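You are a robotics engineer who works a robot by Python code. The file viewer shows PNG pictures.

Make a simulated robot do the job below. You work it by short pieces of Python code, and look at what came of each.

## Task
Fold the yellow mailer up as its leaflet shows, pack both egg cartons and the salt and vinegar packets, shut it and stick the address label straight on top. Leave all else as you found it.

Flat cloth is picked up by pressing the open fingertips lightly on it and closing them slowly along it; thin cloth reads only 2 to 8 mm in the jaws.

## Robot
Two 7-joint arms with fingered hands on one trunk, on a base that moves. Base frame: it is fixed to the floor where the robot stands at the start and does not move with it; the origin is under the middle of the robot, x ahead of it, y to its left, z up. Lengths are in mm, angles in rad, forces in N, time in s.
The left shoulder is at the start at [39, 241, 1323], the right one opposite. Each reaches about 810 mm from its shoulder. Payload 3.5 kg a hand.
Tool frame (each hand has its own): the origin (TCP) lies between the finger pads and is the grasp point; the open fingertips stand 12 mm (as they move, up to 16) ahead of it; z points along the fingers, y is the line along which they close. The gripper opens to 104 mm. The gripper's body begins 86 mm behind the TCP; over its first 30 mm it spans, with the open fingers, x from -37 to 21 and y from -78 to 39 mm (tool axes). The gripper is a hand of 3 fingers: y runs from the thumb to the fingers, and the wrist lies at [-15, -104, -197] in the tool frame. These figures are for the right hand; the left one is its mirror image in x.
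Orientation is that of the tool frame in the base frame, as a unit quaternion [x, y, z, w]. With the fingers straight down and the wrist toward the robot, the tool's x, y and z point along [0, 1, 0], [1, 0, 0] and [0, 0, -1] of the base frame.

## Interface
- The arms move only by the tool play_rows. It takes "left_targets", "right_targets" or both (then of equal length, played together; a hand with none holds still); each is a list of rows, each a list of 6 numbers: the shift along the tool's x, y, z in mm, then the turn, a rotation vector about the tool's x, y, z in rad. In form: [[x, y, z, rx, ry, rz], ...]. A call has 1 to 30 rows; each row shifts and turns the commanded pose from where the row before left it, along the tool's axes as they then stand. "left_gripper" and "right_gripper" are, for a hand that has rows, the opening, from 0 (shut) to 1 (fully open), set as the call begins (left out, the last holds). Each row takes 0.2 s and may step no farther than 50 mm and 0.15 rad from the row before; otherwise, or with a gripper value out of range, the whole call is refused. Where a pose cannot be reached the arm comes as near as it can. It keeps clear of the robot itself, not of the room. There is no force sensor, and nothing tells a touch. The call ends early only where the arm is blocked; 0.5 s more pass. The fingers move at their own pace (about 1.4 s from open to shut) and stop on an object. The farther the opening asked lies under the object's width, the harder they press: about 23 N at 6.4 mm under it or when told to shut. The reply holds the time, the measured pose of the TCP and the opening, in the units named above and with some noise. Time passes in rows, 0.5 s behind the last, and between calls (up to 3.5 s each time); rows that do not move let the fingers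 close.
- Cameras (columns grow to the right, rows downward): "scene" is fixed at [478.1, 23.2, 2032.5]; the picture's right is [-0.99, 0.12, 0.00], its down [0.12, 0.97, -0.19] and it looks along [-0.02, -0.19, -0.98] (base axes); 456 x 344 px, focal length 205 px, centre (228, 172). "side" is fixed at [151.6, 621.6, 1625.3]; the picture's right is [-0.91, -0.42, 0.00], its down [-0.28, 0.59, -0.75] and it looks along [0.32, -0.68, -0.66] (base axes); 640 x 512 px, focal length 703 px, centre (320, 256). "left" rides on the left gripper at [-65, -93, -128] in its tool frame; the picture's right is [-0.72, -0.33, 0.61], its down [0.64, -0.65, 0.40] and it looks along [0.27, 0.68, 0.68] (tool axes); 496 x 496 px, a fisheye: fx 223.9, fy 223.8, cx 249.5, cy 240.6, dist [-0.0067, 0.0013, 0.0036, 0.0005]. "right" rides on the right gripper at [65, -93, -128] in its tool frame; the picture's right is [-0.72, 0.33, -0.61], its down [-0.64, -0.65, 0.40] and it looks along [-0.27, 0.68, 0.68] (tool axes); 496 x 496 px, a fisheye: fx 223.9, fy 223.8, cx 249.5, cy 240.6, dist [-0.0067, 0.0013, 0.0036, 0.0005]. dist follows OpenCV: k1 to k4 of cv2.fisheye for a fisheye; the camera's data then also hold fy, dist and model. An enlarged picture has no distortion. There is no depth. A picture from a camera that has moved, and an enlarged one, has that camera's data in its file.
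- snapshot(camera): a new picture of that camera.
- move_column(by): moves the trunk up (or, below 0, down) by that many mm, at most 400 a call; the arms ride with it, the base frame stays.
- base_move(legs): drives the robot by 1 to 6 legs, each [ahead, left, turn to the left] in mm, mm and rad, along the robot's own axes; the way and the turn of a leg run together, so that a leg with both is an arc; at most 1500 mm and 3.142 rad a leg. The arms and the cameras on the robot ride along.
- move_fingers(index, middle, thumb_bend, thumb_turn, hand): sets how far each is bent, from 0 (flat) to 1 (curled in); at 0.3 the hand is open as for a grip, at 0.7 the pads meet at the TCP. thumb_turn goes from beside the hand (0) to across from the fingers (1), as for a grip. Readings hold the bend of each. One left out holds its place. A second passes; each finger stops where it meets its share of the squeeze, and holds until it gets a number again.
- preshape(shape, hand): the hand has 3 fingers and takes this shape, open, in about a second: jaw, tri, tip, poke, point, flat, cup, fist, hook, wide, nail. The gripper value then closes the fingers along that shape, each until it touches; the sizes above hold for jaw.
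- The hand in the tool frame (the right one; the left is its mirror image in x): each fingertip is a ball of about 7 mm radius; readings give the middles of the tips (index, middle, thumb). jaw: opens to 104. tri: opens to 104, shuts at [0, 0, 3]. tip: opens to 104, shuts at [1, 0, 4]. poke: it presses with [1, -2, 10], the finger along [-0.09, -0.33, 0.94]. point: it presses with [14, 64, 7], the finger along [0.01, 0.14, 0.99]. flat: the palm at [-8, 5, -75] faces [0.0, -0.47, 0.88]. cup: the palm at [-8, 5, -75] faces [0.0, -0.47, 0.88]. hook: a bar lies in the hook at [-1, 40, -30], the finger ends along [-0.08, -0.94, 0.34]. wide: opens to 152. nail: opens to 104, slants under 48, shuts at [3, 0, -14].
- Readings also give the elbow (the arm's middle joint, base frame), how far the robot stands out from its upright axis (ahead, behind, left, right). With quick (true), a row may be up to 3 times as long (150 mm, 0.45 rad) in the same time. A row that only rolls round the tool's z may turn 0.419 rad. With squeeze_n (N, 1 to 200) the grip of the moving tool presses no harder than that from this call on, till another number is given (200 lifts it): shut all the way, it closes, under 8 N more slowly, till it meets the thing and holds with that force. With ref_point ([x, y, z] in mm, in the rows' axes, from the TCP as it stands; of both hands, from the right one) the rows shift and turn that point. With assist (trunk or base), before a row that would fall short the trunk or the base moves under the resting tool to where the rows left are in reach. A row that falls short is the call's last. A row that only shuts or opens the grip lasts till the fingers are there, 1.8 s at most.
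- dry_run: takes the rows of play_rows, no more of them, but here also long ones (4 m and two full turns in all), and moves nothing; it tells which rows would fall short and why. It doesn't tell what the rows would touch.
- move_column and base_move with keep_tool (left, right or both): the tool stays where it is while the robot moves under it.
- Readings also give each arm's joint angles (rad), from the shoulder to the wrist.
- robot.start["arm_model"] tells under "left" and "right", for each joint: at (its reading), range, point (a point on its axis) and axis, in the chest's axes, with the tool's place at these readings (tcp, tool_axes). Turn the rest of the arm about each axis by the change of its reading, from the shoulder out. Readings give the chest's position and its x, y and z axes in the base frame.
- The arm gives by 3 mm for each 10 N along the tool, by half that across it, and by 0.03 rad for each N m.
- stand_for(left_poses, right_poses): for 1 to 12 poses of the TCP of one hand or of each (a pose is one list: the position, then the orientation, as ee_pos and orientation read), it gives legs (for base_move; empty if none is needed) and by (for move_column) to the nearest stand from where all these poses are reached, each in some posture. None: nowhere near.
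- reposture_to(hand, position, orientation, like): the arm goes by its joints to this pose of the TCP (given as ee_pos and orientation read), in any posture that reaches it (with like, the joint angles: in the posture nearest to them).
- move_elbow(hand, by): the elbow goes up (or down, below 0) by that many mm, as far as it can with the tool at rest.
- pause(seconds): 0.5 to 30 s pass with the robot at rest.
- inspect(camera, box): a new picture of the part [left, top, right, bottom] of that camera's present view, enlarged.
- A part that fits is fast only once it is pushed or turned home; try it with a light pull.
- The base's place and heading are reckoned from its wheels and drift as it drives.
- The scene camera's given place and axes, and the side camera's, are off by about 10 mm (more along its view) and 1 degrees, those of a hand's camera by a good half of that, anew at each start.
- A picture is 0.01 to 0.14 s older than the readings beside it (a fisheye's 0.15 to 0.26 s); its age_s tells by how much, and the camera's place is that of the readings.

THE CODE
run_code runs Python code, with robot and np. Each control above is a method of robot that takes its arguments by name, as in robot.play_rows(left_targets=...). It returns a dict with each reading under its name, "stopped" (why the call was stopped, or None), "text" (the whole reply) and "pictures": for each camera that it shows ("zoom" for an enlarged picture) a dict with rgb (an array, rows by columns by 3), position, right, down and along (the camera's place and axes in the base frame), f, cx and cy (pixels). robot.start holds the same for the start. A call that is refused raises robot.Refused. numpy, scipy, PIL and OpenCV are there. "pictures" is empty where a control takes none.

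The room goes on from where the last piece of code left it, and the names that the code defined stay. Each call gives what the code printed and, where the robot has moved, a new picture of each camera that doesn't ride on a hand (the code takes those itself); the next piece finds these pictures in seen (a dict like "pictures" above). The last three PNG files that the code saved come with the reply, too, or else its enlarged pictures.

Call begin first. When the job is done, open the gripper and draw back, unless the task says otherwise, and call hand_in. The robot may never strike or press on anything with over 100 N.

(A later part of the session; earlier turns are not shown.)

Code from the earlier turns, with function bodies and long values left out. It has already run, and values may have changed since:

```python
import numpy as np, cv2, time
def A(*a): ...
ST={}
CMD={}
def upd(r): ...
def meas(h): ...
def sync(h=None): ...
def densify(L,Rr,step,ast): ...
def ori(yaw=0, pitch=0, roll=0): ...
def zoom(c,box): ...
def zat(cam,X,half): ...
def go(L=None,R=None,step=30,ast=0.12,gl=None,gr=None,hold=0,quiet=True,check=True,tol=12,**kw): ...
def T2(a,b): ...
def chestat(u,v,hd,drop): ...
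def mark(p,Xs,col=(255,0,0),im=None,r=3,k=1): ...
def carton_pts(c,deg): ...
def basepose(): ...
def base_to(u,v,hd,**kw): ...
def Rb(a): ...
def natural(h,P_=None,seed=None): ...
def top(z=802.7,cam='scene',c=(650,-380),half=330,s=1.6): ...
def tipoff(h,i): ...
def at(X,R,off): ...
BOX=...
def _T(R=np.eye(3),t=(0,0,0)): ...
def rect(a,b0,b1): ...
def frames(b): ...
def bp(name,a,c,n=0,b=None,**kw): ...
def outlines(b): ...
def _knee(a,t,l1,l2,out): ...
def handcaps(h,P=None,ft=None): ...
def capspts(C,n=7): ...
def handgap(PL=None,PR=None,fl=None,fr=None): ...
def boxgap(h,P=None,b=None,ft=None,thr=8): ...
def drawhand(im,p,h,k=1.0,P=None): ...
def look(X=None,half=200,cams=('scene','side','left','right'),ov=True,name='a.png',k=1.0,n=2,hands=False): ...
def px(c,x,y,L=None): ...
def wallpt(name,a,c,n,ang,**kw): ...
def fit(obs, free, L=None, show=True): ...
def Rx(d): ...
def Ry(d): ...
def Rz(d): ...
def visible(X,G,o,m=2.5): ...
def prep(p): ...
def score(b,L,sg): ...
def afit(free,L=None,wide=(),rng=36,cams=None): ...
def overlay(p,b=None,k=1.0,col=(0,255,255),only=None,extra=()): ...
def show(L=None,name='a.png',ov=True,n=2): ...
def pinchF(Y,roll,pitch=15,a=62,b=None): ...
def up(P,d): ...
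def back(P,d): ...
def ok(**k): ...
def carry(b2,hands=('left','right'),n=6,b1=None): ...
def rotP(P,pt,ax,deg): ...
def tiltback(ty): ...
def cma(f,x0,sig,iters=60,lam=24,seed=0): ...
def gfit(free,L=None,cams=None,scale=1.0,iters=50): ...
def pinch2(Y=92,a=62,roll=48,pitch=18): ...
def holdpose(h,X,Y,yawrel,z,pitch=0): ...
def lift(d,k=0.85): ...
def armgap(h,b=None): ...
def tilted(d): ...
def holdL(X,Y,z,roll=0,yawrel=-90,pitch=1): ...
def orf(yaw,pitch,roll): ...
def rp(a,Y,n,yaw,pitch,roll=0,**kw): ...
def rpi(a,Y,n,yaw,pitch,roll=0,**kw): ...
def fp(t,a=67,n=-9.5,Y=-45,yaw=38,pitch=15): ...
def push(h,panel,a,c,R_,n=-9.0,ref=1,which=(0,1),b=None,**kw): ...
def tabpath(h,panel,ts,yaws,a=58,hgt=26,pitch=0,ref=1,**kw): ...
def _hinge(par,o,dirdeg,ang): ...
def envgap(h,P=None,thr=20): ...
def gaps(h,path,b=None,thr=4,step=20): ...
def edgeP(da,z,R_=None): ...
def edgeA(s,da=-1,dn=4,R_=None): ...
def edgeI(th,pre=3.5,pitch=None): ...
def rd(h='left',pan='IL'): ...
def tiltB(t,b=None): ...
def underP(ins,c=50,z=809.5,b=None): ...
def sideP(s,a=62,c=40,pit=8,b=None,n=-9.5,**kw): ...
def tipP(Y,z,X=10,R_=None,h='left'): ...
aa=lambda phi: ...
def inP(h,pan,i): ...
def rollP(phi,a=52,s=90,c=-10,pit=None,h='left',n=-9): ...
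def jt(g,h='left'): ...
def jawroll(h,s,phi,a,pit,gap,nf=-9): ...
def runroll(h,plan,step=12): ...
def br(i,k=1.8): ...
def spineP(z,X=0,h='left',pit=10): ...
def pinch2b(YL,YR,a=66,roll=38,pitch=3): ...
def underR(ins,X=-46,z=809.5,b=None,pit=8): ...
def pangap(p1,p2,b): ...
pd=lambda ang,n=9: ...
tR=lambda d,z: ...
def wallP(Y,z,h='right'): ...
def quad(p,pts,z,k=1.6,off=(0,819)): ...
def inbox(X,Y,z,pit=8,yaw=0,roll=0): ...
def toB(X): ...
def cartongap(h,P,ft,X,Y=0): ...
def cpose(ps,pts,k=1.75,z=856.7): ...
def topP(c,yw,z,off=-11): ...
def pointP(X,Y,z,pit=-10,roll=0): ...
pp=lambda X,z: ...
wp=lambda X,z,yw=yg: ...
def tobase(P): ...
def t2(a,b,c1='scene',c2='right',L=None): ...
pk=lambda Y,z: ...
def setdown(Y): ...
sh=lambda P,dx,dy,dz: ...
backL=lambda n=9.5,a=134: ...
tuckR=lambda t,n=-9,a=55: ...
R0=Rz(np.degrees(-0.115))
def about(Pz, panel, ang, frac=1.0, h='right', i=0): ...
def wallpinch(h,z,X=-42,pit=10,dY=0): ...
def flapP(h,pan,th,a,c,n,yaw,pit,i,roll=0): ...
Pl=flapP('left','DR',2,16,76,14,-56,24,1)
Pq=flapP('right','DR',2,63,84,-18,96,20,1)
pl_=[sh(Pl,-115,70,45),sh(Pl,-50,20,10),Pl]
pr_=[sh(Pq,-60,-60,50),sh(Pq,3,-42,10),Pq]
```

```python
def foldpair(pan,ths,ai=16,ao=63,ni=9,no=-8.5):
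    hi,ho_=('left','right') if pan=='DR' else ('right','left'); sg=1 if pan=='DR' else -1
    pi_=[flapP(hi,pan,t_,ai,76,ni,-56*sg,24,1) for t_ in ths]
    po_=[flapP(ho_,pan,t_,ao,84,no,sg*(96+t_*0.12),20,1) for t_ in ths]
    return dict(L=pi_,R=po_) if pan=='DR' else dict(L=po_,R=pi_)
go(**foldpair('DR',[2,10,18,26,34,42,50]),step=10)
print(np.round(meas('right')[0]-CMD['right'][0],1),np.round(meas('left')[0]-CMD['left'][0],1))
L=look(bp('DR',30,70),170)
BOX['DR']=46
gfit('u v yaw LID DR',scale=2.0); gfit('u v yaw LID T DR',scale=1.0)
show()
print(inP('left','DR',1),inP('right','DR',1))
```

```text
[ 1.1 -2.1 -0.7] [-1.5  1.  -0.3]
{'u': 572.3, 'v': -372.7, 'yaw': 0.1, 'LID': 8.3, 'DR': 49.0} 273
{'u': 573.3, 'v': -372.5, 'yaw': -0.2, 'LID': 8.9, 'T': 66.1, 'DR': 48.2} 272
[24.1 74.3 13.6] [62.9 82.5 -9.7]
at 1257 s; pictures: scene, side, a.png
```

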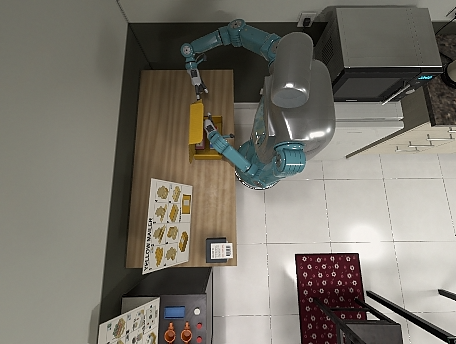

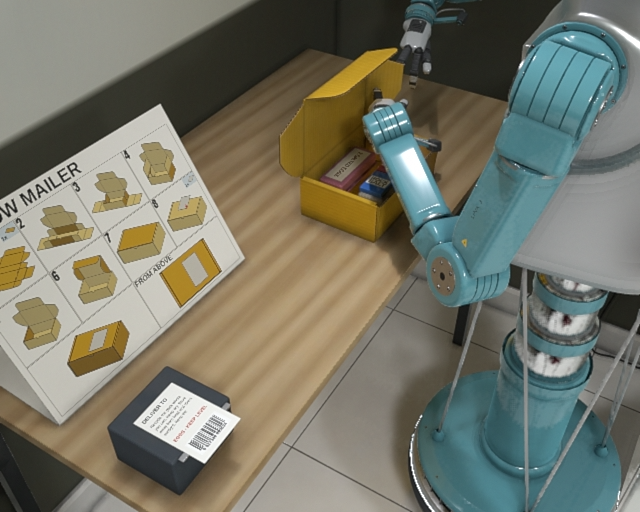

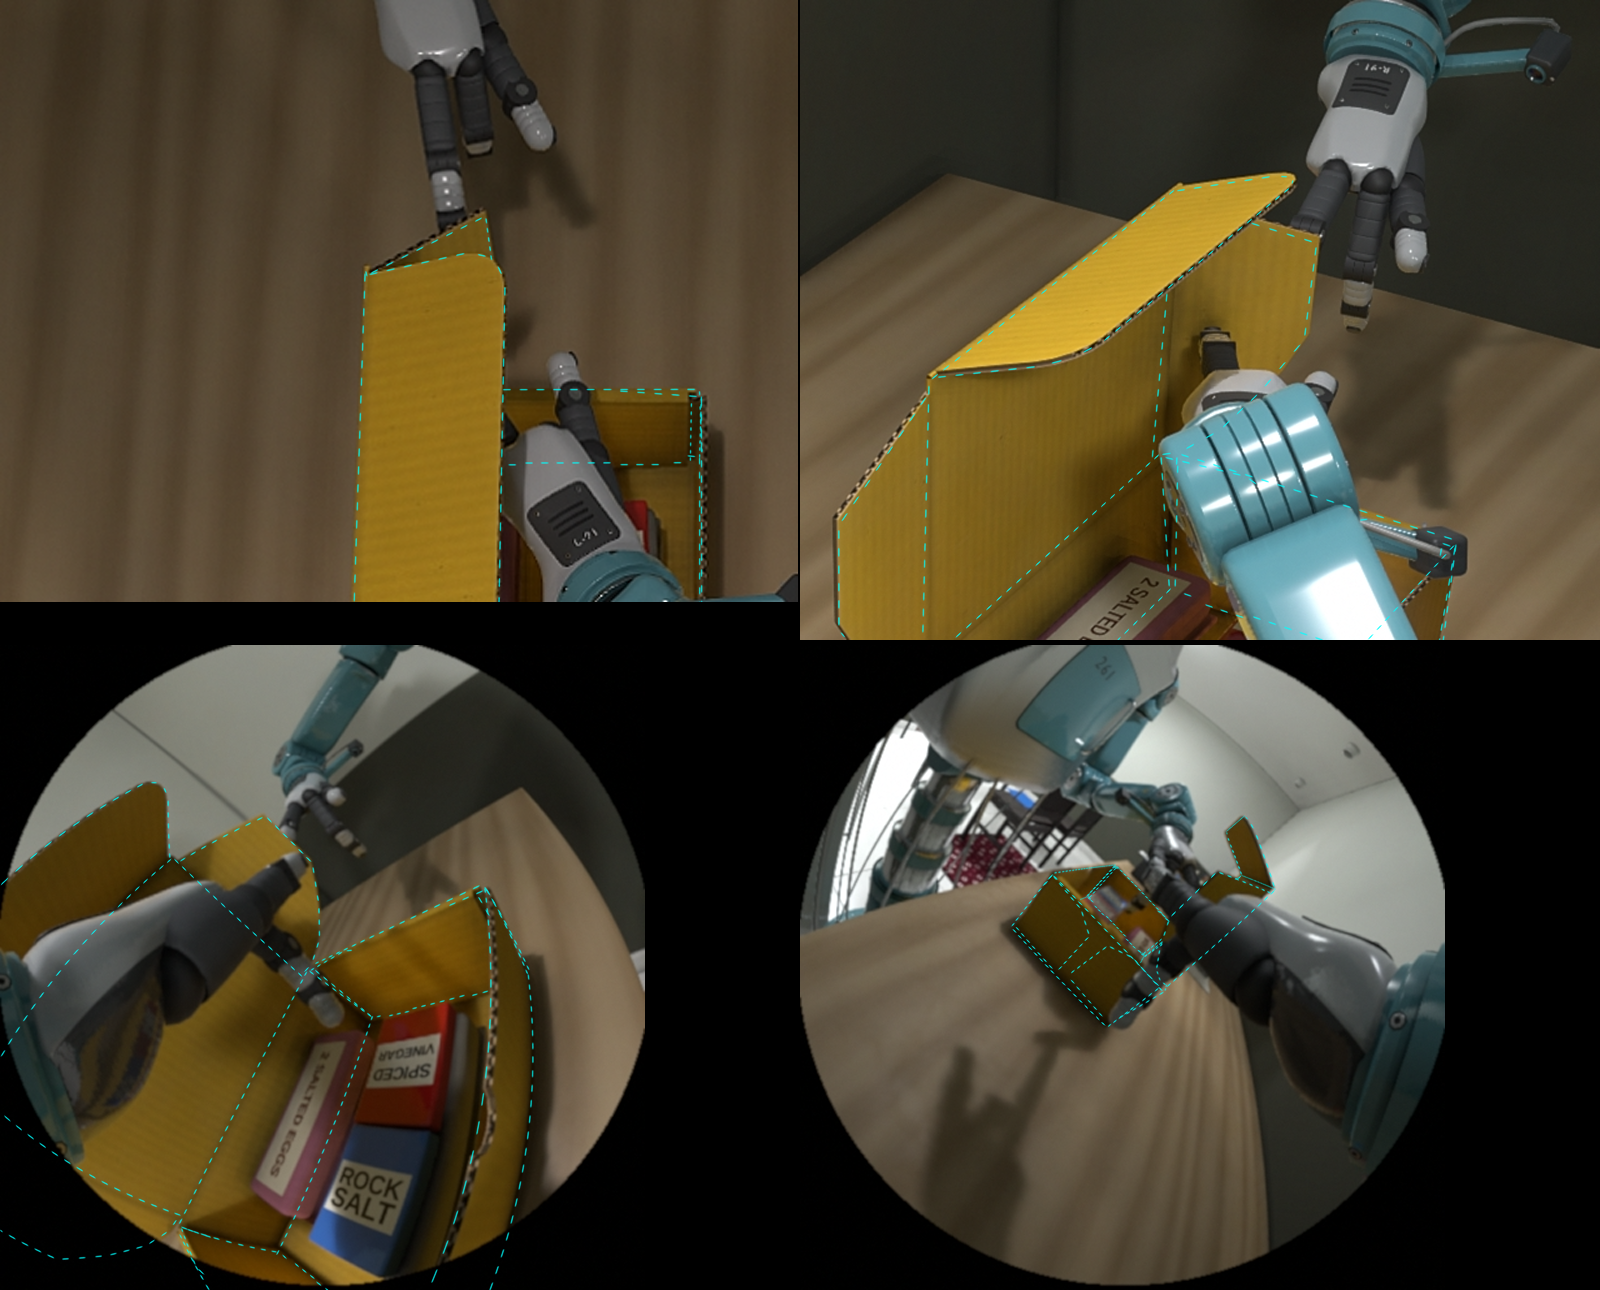

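```python
BOX['LID']=10
go(**foldpair('DR',[56,64,72,80,88,96,104,110],ai=21,ni=12,no=-10),step=10)
print(np.round(meas('right')[0]-CMD['right'][0],1),np.round(meas('left')[0]-CMD['left'][0],1))
L=look(bp('DR',30,70),170)
BOX['DR']=108
gfit('u v yaw LID DR',scale=2.0); gfit('u v yaw LID T DR',scale=1.0)
show()
print(inP('left','DR',1),inP('right','DR',1))
```

```text
[-0.7 -0.5 -2.2] [0.3 0.4 1.2]
{'u': 573.8, 'v': -363.7, 'yaw': -0.4, 'LID': 8.4, 'DR': 98.1} 275
{'u': 573.8, 'v': -363.8, 'yaw': -0.4, 'LID': 8.2, 'T': 66.6, 'DR': 97.0} 275
[15.7 76.3  9.7] [70.9 78.8 -7.3]
at 1259 s; pictures: scene, side, a.png
```

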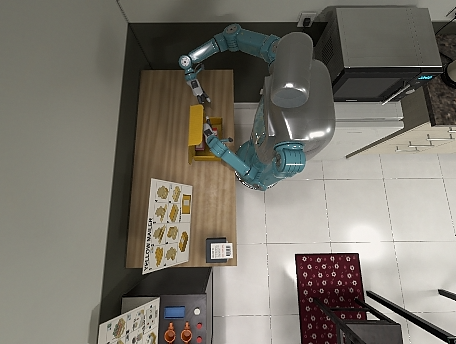

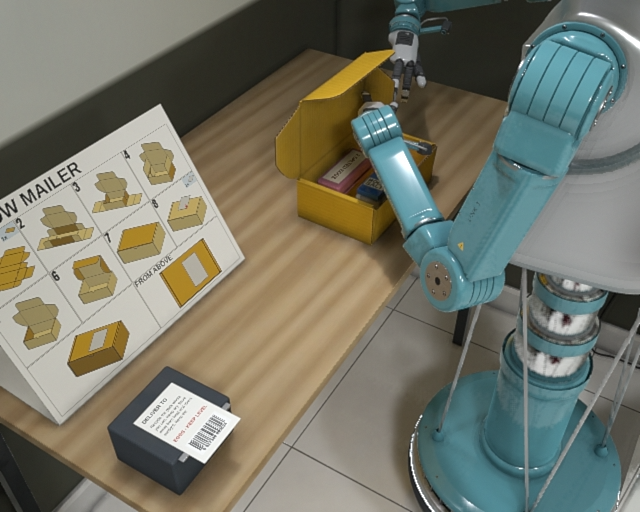

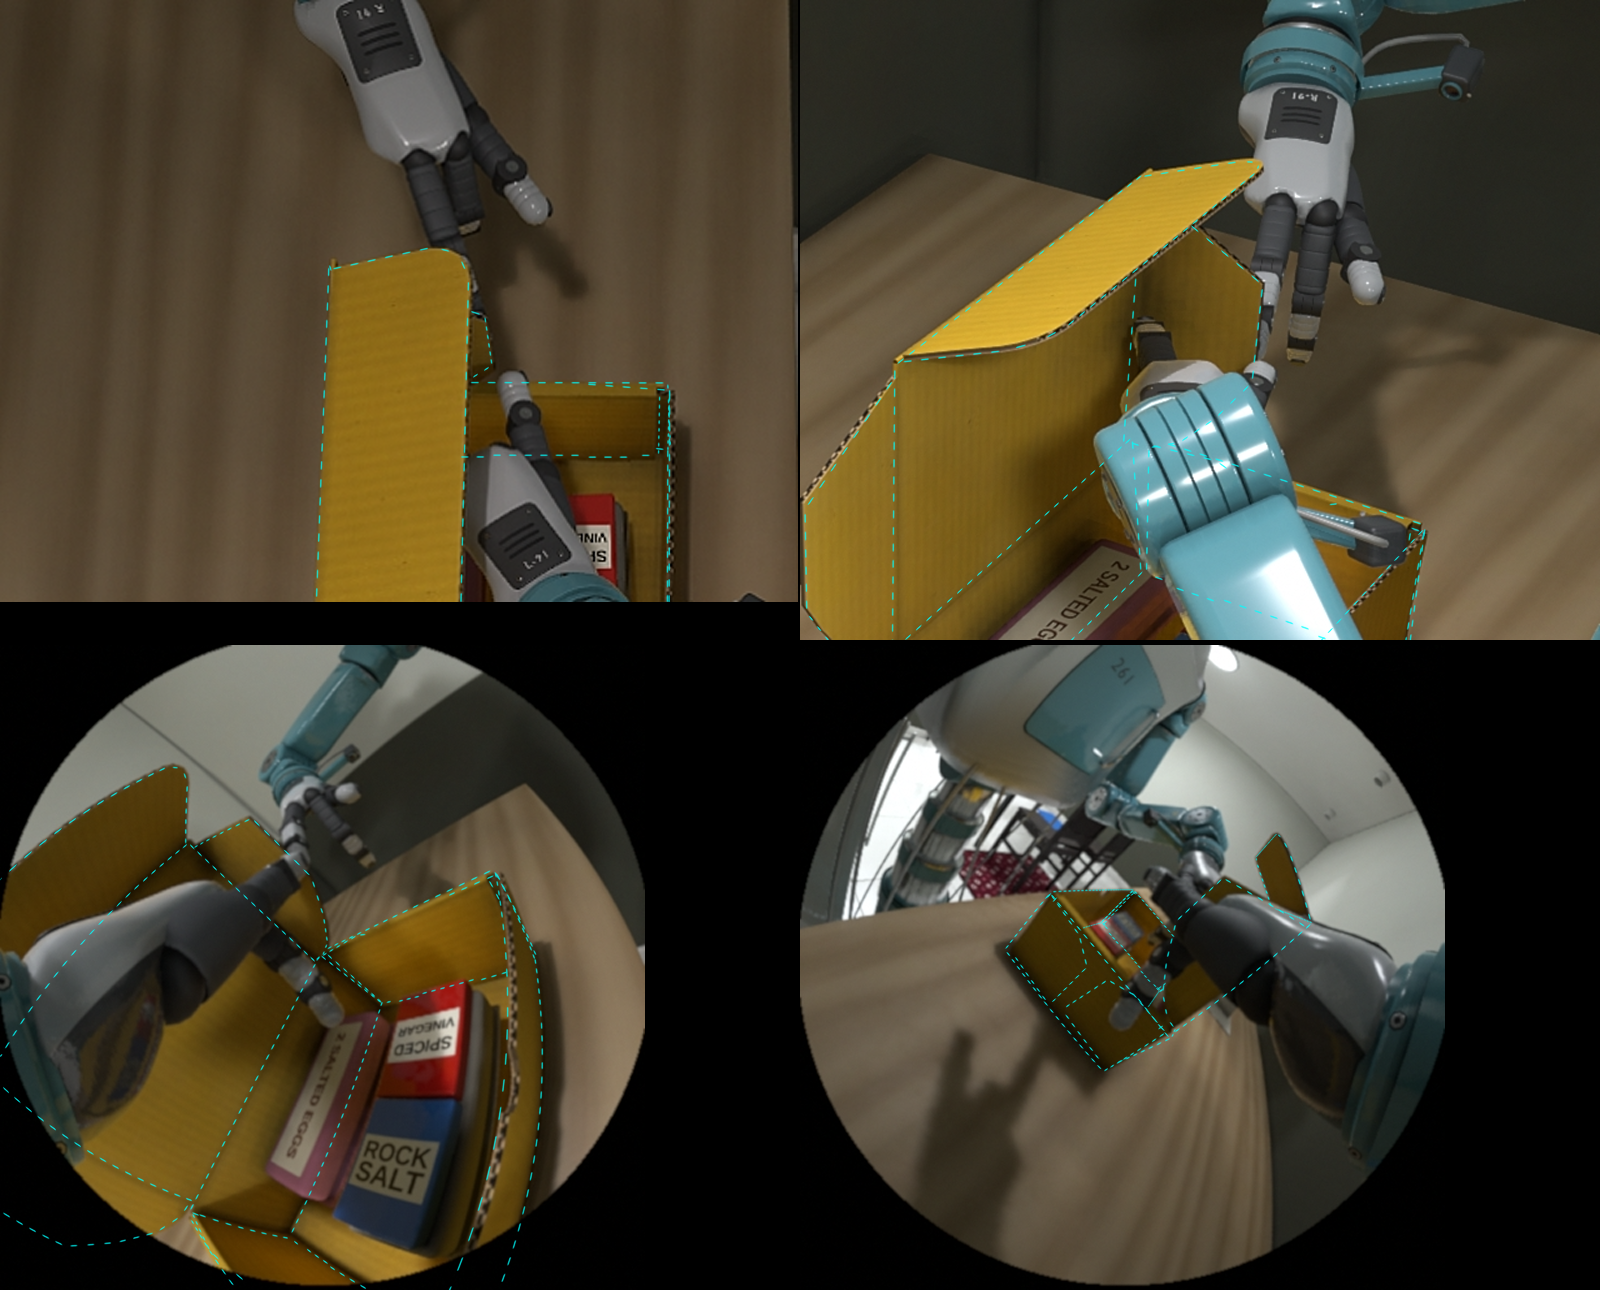

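```python
def fp2(pan,rows):
    out={'L':[],'R':[]}
    for th_,ai,ni,ao,no in rows:
        d_=foldpair(pan,[th_],ai,ao,ni,no); out['L']+=d_['L']; out['R']+=d_['R']
    return out
cq=fp2('DR',[(103,15.5,9.5,68,-7),(109,15.5,9,65,-7),(114,15.5,8.5,63,-7),(118,16,8,62,-7)])
print(handgap(cq['L'][-1],cq['R'][-1]),boxgap('left',cq['L'][-1],dict(BOX,DR=118),thr=10),boxgap('right',cq['R'][-1],dict(BOX,DR=118),thr=10))
go(**cq,step=8)
print(np.round(meas('right')[0]-CMD['right'][0],1),np.round(meas('left')[0]-CMD['left'][0],1))
L=look(bp('DR',30,70),170)
BOX['DR']=113
gfit('u v yaw LID DR',scale=2.0); gfit('u v yaw LID T DR',scale=1.0)
show()
print(inP('left','DR',1),inP('right','DR',1))
```

```text
(13, 'thumb', 'middle2') [('LID', 'middle2', 1), ('DR', 'middle2', -1)] [('DR', 'middle2', -2)]
[ 0.  -1.6 -1.9] [ 0.5  2.  -0.1]
{'u': 576.0, 'v': -362.3, 'yaw': 0.0, 'LID': 5.6, 'DR': 114.8} 258
{'u': 576.1, 'v': -362.3, 'yaw': 0.0, 'LID': 5.8, 'T': 66.0, 'DR': 114.7} 258
[19.9 75.5  7.4] [ 68.2  80.5 -10.7]
at 1261 s; pictures: scene, side, a.png
```

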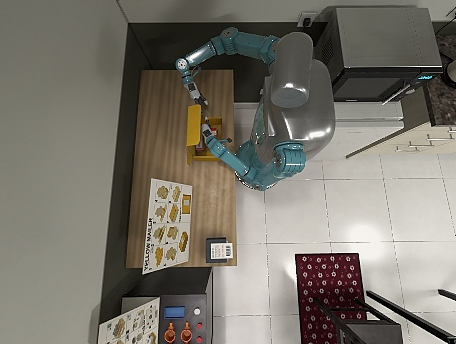

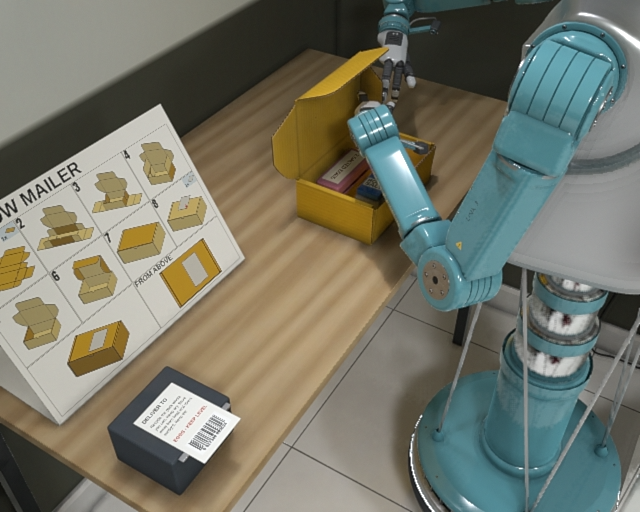

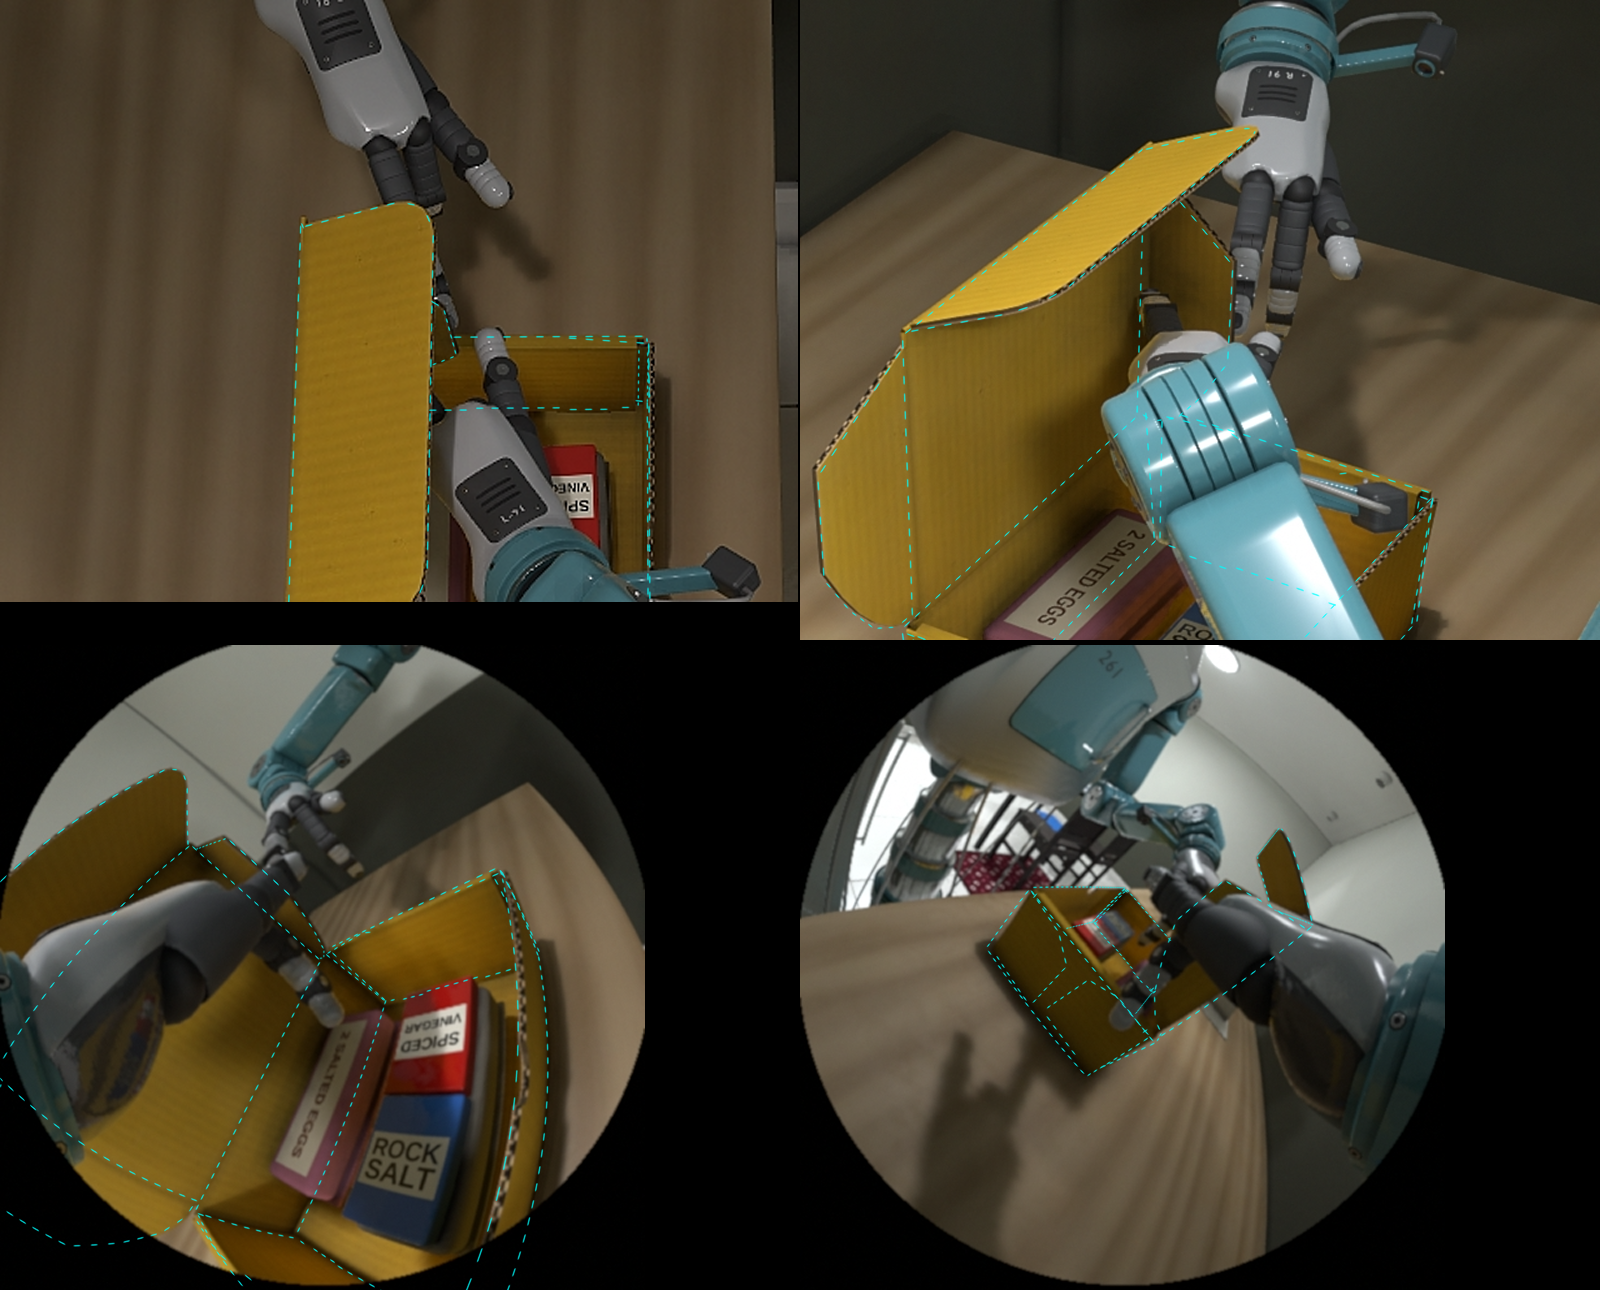

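```python
Rb_=Rz(BOX['yaw'])
go(R=[sh(CMD['right'],-2,-25,0),sh(CMD['right'],-5,-70,10)],L=[CMD['left'],sh(CMD['left'],-25,45,8)],step=12)
L=look(bp('DR',30,70),170)
BOX['DR']=86;BOX['LID']=10
gfit('u v yaw LID DR',scale=2.0); gfit('u v yaw LID T DR',scale=1.0)
show()
```

```text
{'u': 575.3, 'v': -363.9, 'yaw': -0.3, 'LID': 7.5, 'DR': 75.3} 311
{'u': 575.3, 'v': -363.8, 'yaw': -0.2, 'LID': 7.4, 'T': 66.4, 'DR': 75.1} 312
at 1263 s; pictures: scene, side, a.png
```

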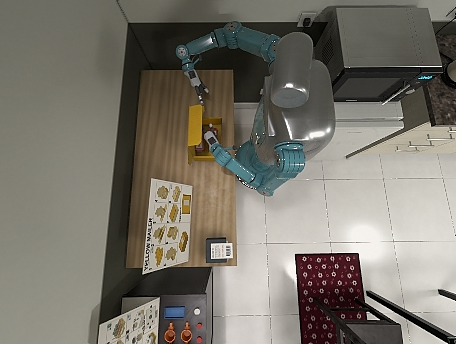

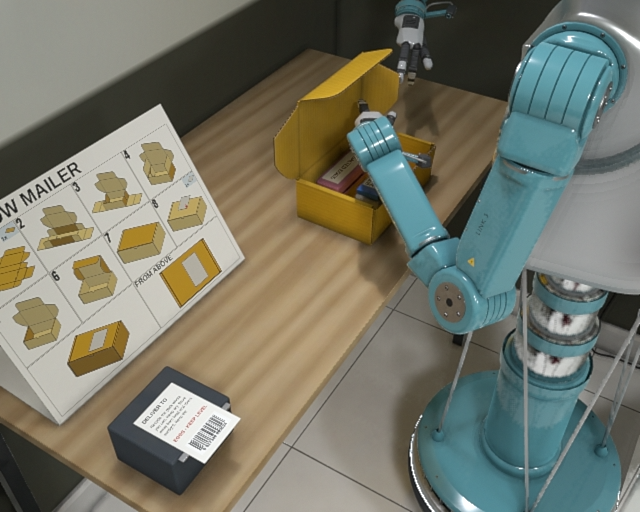

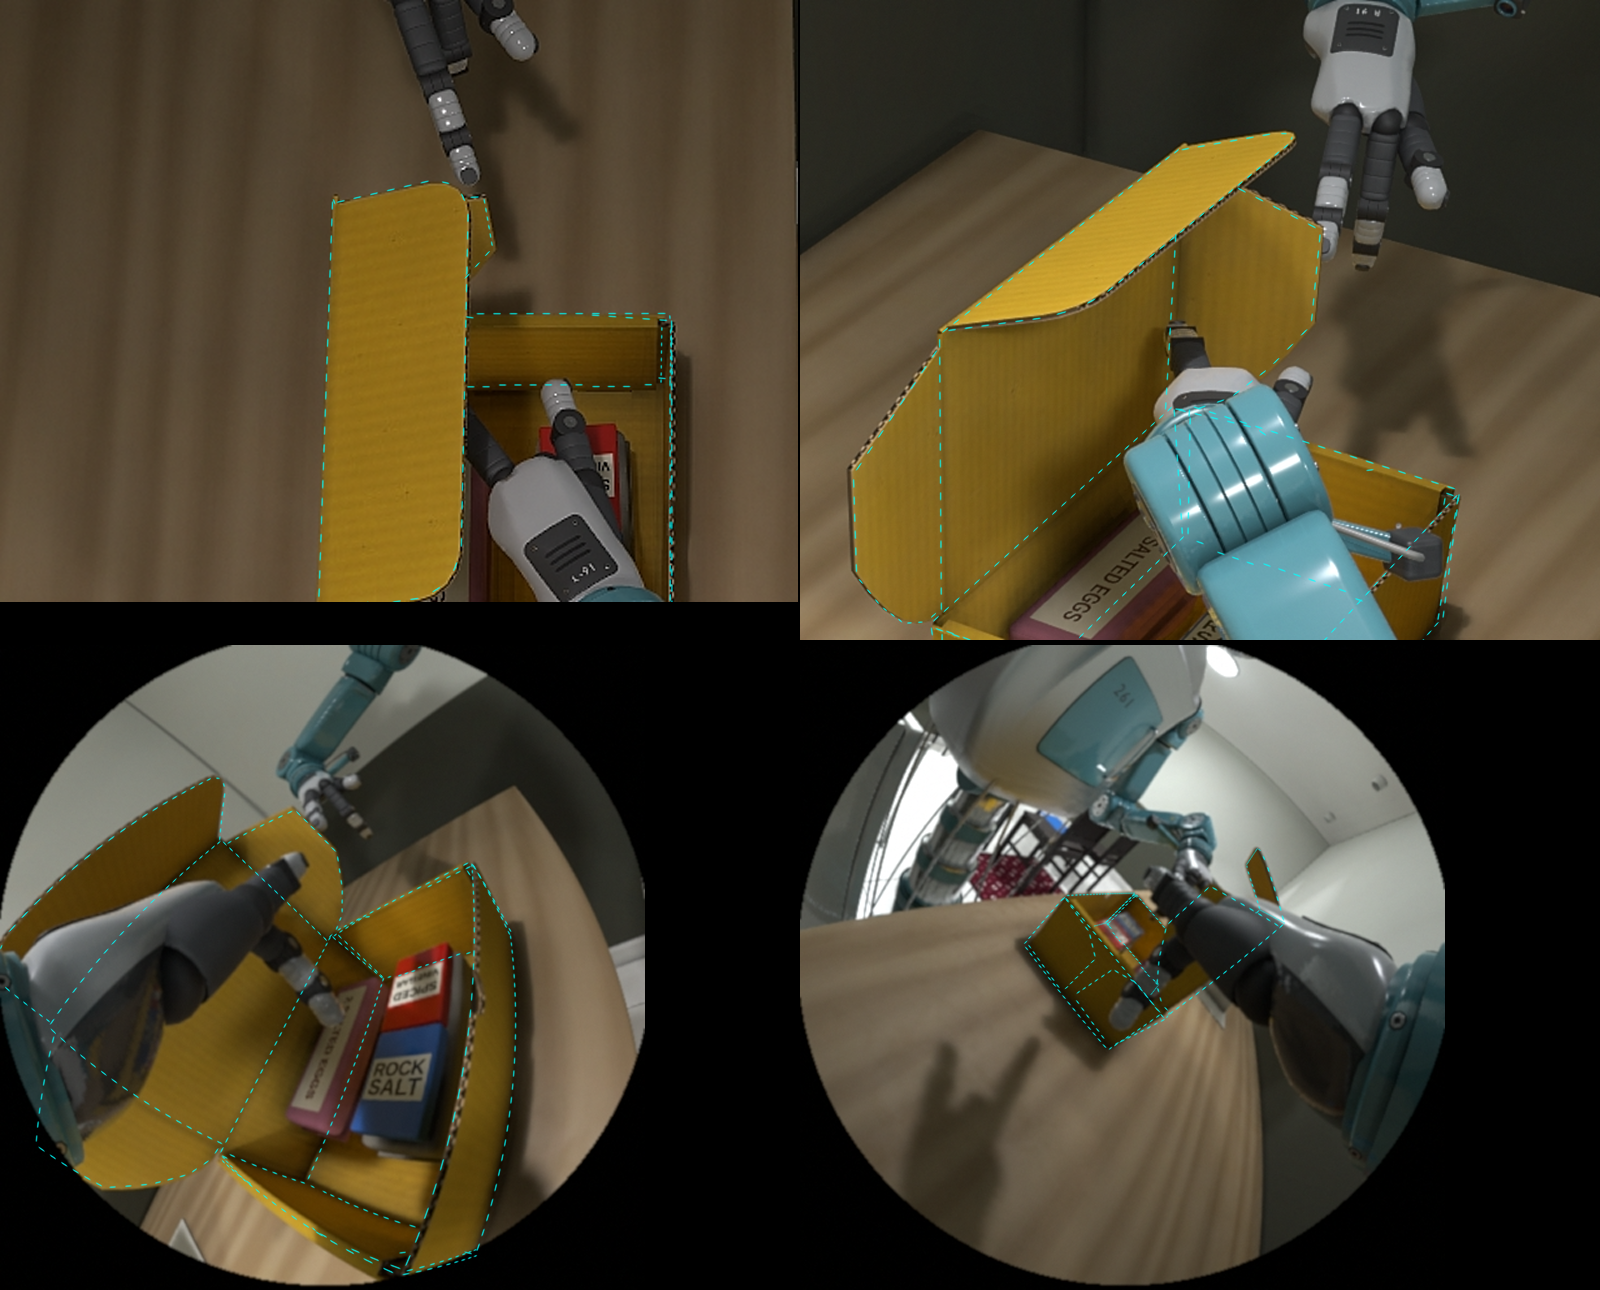

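```python
Rb_=Rz(BOX['yaw']); BOX['DL']=2
Pi_=flapP('right','DL',2,16,76,16,56,24,1); Po_=flapP('left','DL',2,63,84,-18,-96,20,1)
pl_=[sh(CMD['left'],-45,70,25),(sh(Po_,-130,10,45)[0],ori(BOX['yaw']-85,20)),sh(Po_,-60,50,30),sh(Po_,3,42,10),Po_]
pr_=[sh(CMD['right'],-60,-10,30),(sh(CMD['right'],-115,40,45)[0],ori(BOX['yaw']+80,22)),sh(Pi_,-85,-110,35),sh(Pi_,-45,-25,12),Pi_]
print(gaps('left',pl_,BOX,thr=25),gaps('right',pr_,BOX,thr=15),ok(L=pl_,R=pr_))
dn=densify(pl_,pr_,20,.15); print(min(handgap(a_,b_) for a_,b_ in zip(dn['left'],dn['right'])))
for th_ in (0,40,80,118):
    d_=foldpair('DL',[th_]); b_=dict(BOX,DL=th_)
    print(th_,boxgap('left',d_['L'][0],b_,thr=10),envgap('left',d_['L'][0],thr=80),boxgap('right',d_['R'][0],b_,thr=10),ok(**d_),handgap(d_['L'][0],d_['R'][0]))
```

```text
{('DL', 'middle2'): 9} {('LID', 'middle2'): 13, ('DL', 'middle2'): 7} ok
(43, 'middle2', 'middle2')
0 [('DL', 'middle2', -1)] [('leaflet', 'flange', 54)] [('LID', 'middle2', 7), ('DL', 'middle2', 0)] ok (35, 'middle2', 'middle2')
40 [('DL', 'middle2', -1)] [('leaflet', 'flange', 76)] [('LID', 'middle2', 9), ('DL', 'middle2', 0)] ok (35, 'middle2', 'middle2')
80 [('DL', 'middle2', -1)] [] [('LID', 'middle2', 8), ('DL', 'middle2', 0)] ok (35, 'middle2', 'middle2')
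118 [('DL', 'middle2', -1)] [('leaflet', 'flange', 70)] [('LID', 'middle2', 1), ('DL', 'middle2', 0)] ok (11, 'middle2', 'thumb')
at 1263 s; pictures: scene, side
```

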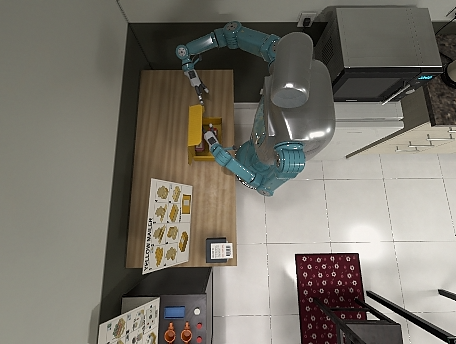

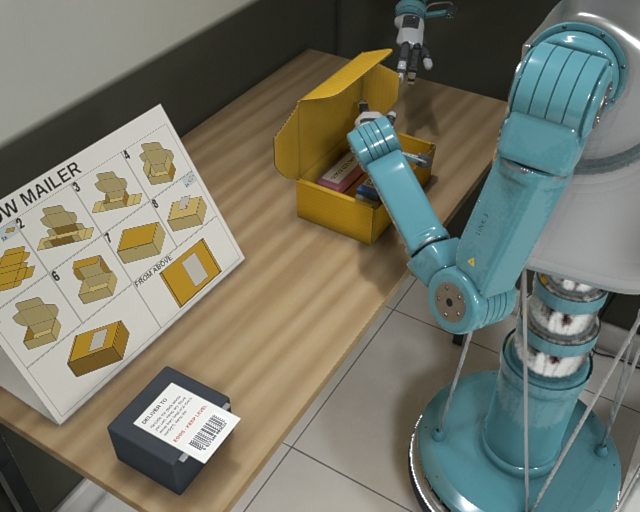

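```python
go(L=pl_[:3],R=pr_[:3],step=25)
p_,R_=meas('left'); wq=p_+R_@A(15,-104,-197); print('wrist',wq.round(),'elbow',(R0.T@np.array(ST['left_elbow'])).round(),armgap('left'),armgap('right'))
L=look(A(620,-150,980),330,cams=('scene','side'))
```

```text
wrist [ 651.  118. 1095.] elbow [ 374.   74. 1074.] (261, 'DL') (156, 'DR')
at 1267 s; pictures: scene, side, a.png
```

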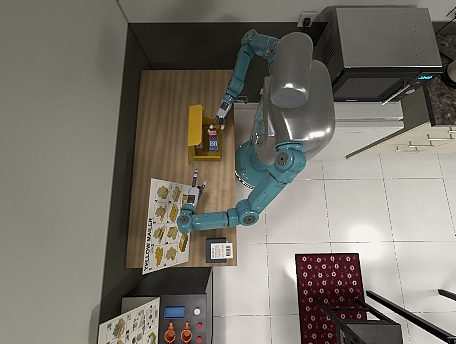

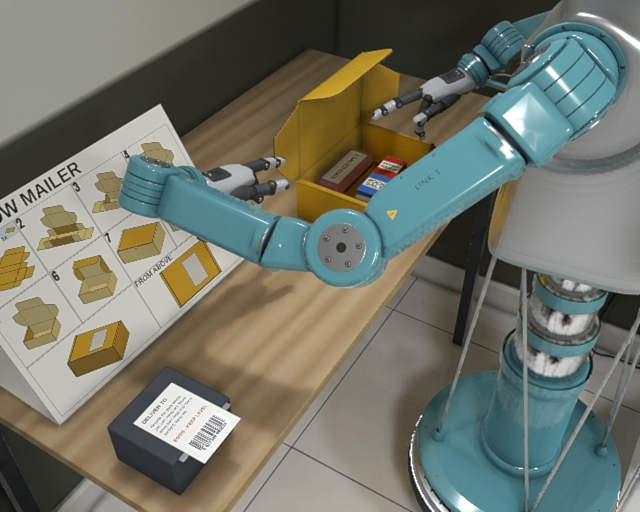

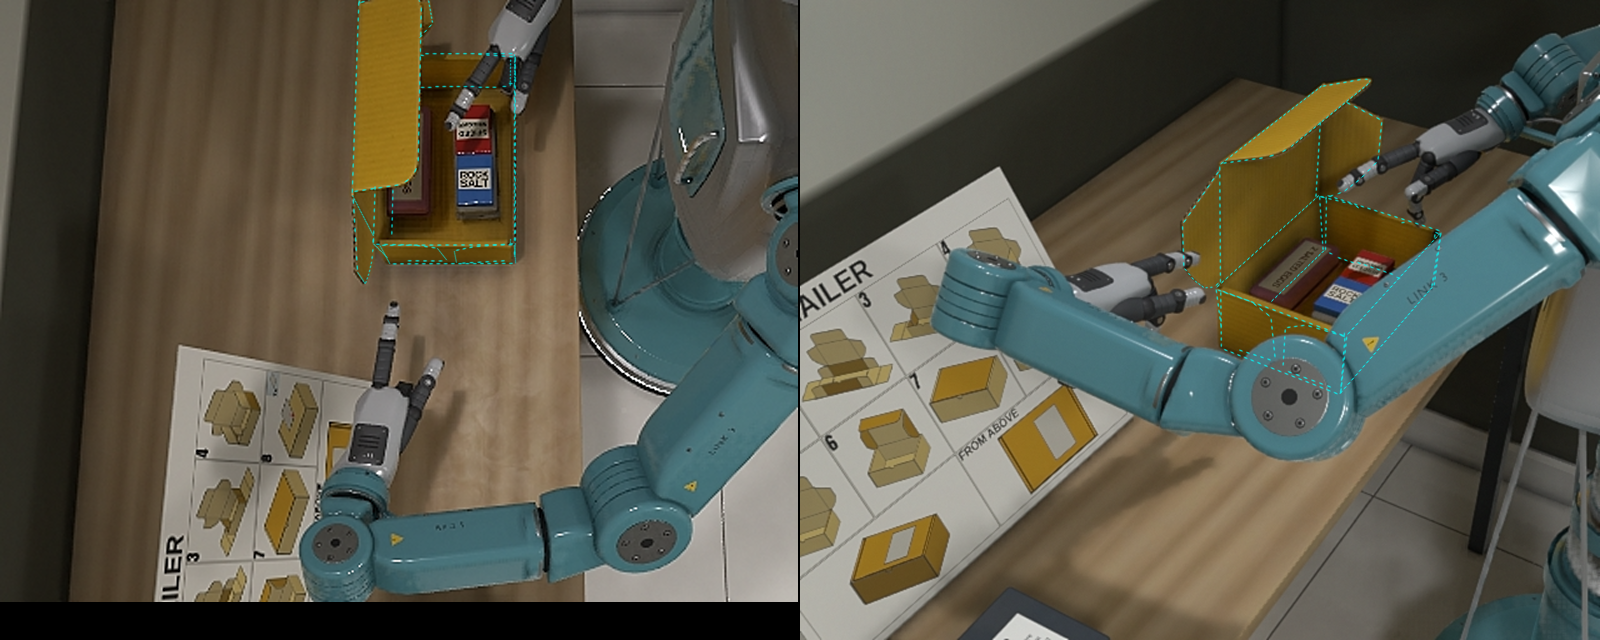

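```python
go(L=pl_[3:],R=pr_[3:],step=20)
print(inP('right','DL',1),inP('left','DL',1))
go(**fp2('DL',[(t_,16,10+t_*.02,63,-8.5) for t_ in (2,10,18,26,34,42,50)]),step=10)
print(np.round(meas('right')[0]-CMD['right'][0],1),np.round(meas('left')[0]-CMD['left'][0],1))
L=look(bp('DL',30,-70),170)
BOX['DL']=46
gfit('u v yaw LID DL',scale=2.0); gfit('u v yaw LID T DL',scale=1.0)
show()
print(inP('right','DL',1),inP('left','DL',1))
```

```text
[ 13.2 -73.7  18.7] [ 62.1 -83.6 -18.4]
[-1.6 -2.1 -2.5] [ 2.9  1.7 -0.5]
{'u': 575.4, 'v': -366.1, 'yaw': -0.0, 'LID': 11.1, 'DL': 39.3} 223
{'u': 575.4, 'v': -366.2, 'yaw': -0.0, 'LID': 11.0, 'T': 66.4, 'DL': 39.3} 222
[ 14.  -74.9  12.6] [ 59.2 -83.1  -8.7]
at 1271 s; pictures: scene, side, a.png
```

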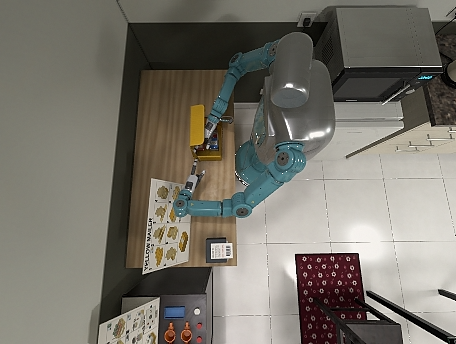

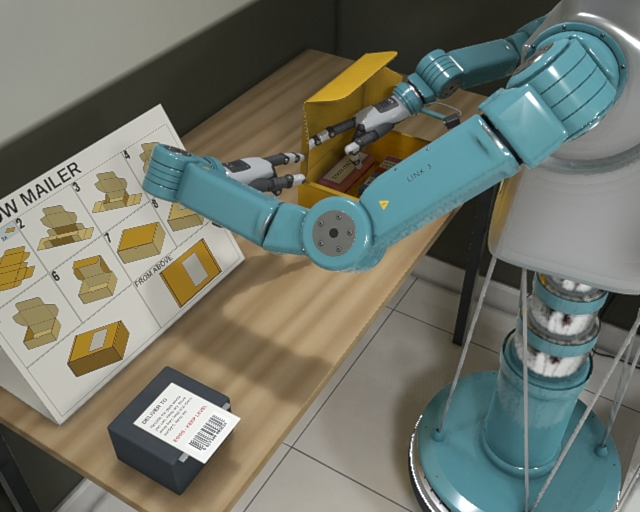

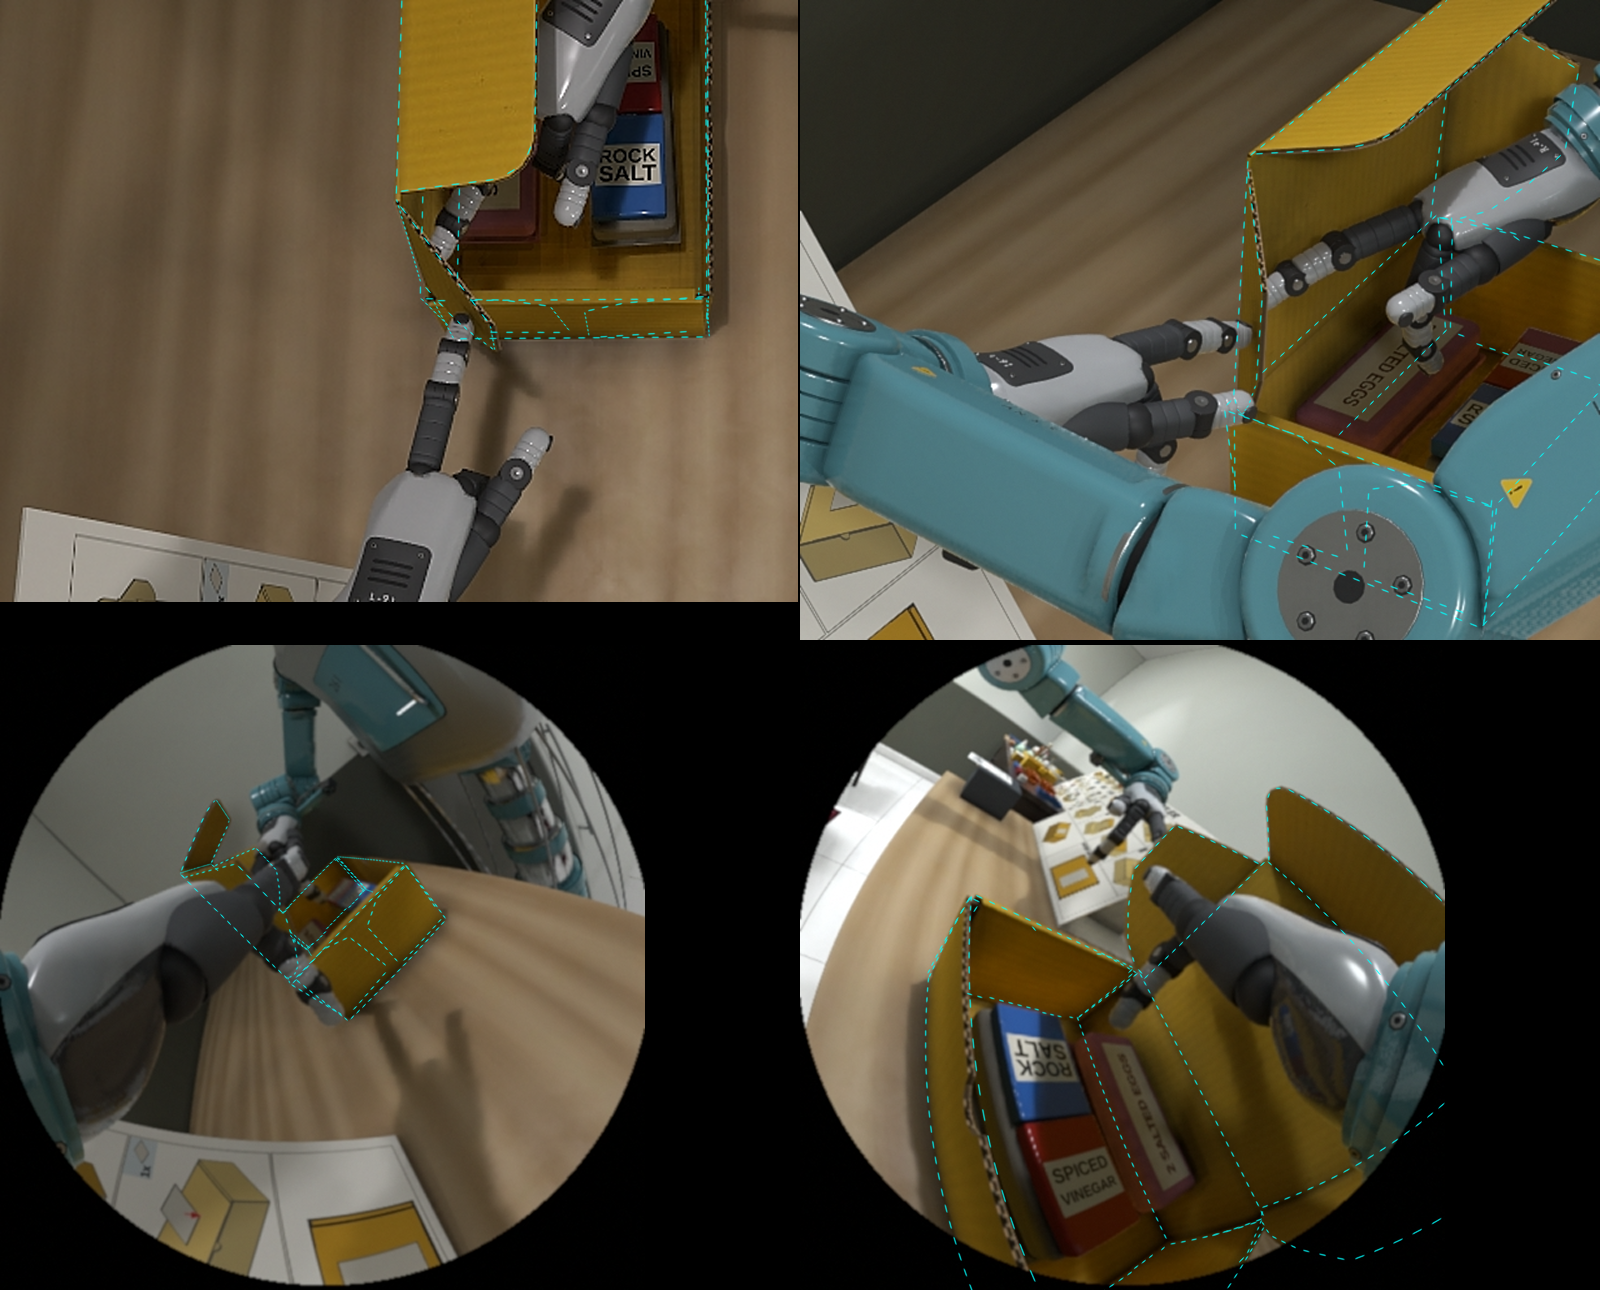

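```python
BOX['LID']=10
go(**fp2('DL',[(t_,15.5,10.5-(t_-50)*.035,60,-7.5) for t_ in (52,60,68,76,84,92,100,106)]),step=10)
print(np.round(meas('right')[0]-CMD['right'][0],1),np.round(meas('left')[0]-CMD['left'][0],1))
L=look(bp('DL',30,-70),170)
BOX['DL']=100
gfit('u v yaw LID DL',scale=2.0); gfit('u v yaw LID T DL',scale=1.0)
show()
print(inP('right','DL',1),inP('left','DL',1))
```

```text
[-0.7  0.4 -1.5] [0.2 1.8 0. ]
{'u': 576.8, 'v': -372.1, 'yaw': 1.5, 'LID': 7.6, 'DL': 103.6} 285
{'u': 576.7, 'v': -372.0, 'yaw': 1.4, 'LID': 7.4, 'T': 67.3, 'DL': 103.3} 285
[ 16.4 -74.9   4.8] [ 63.4 -82.3 -12.6]
at 1273 s; pictures: scene, side, a.png
```

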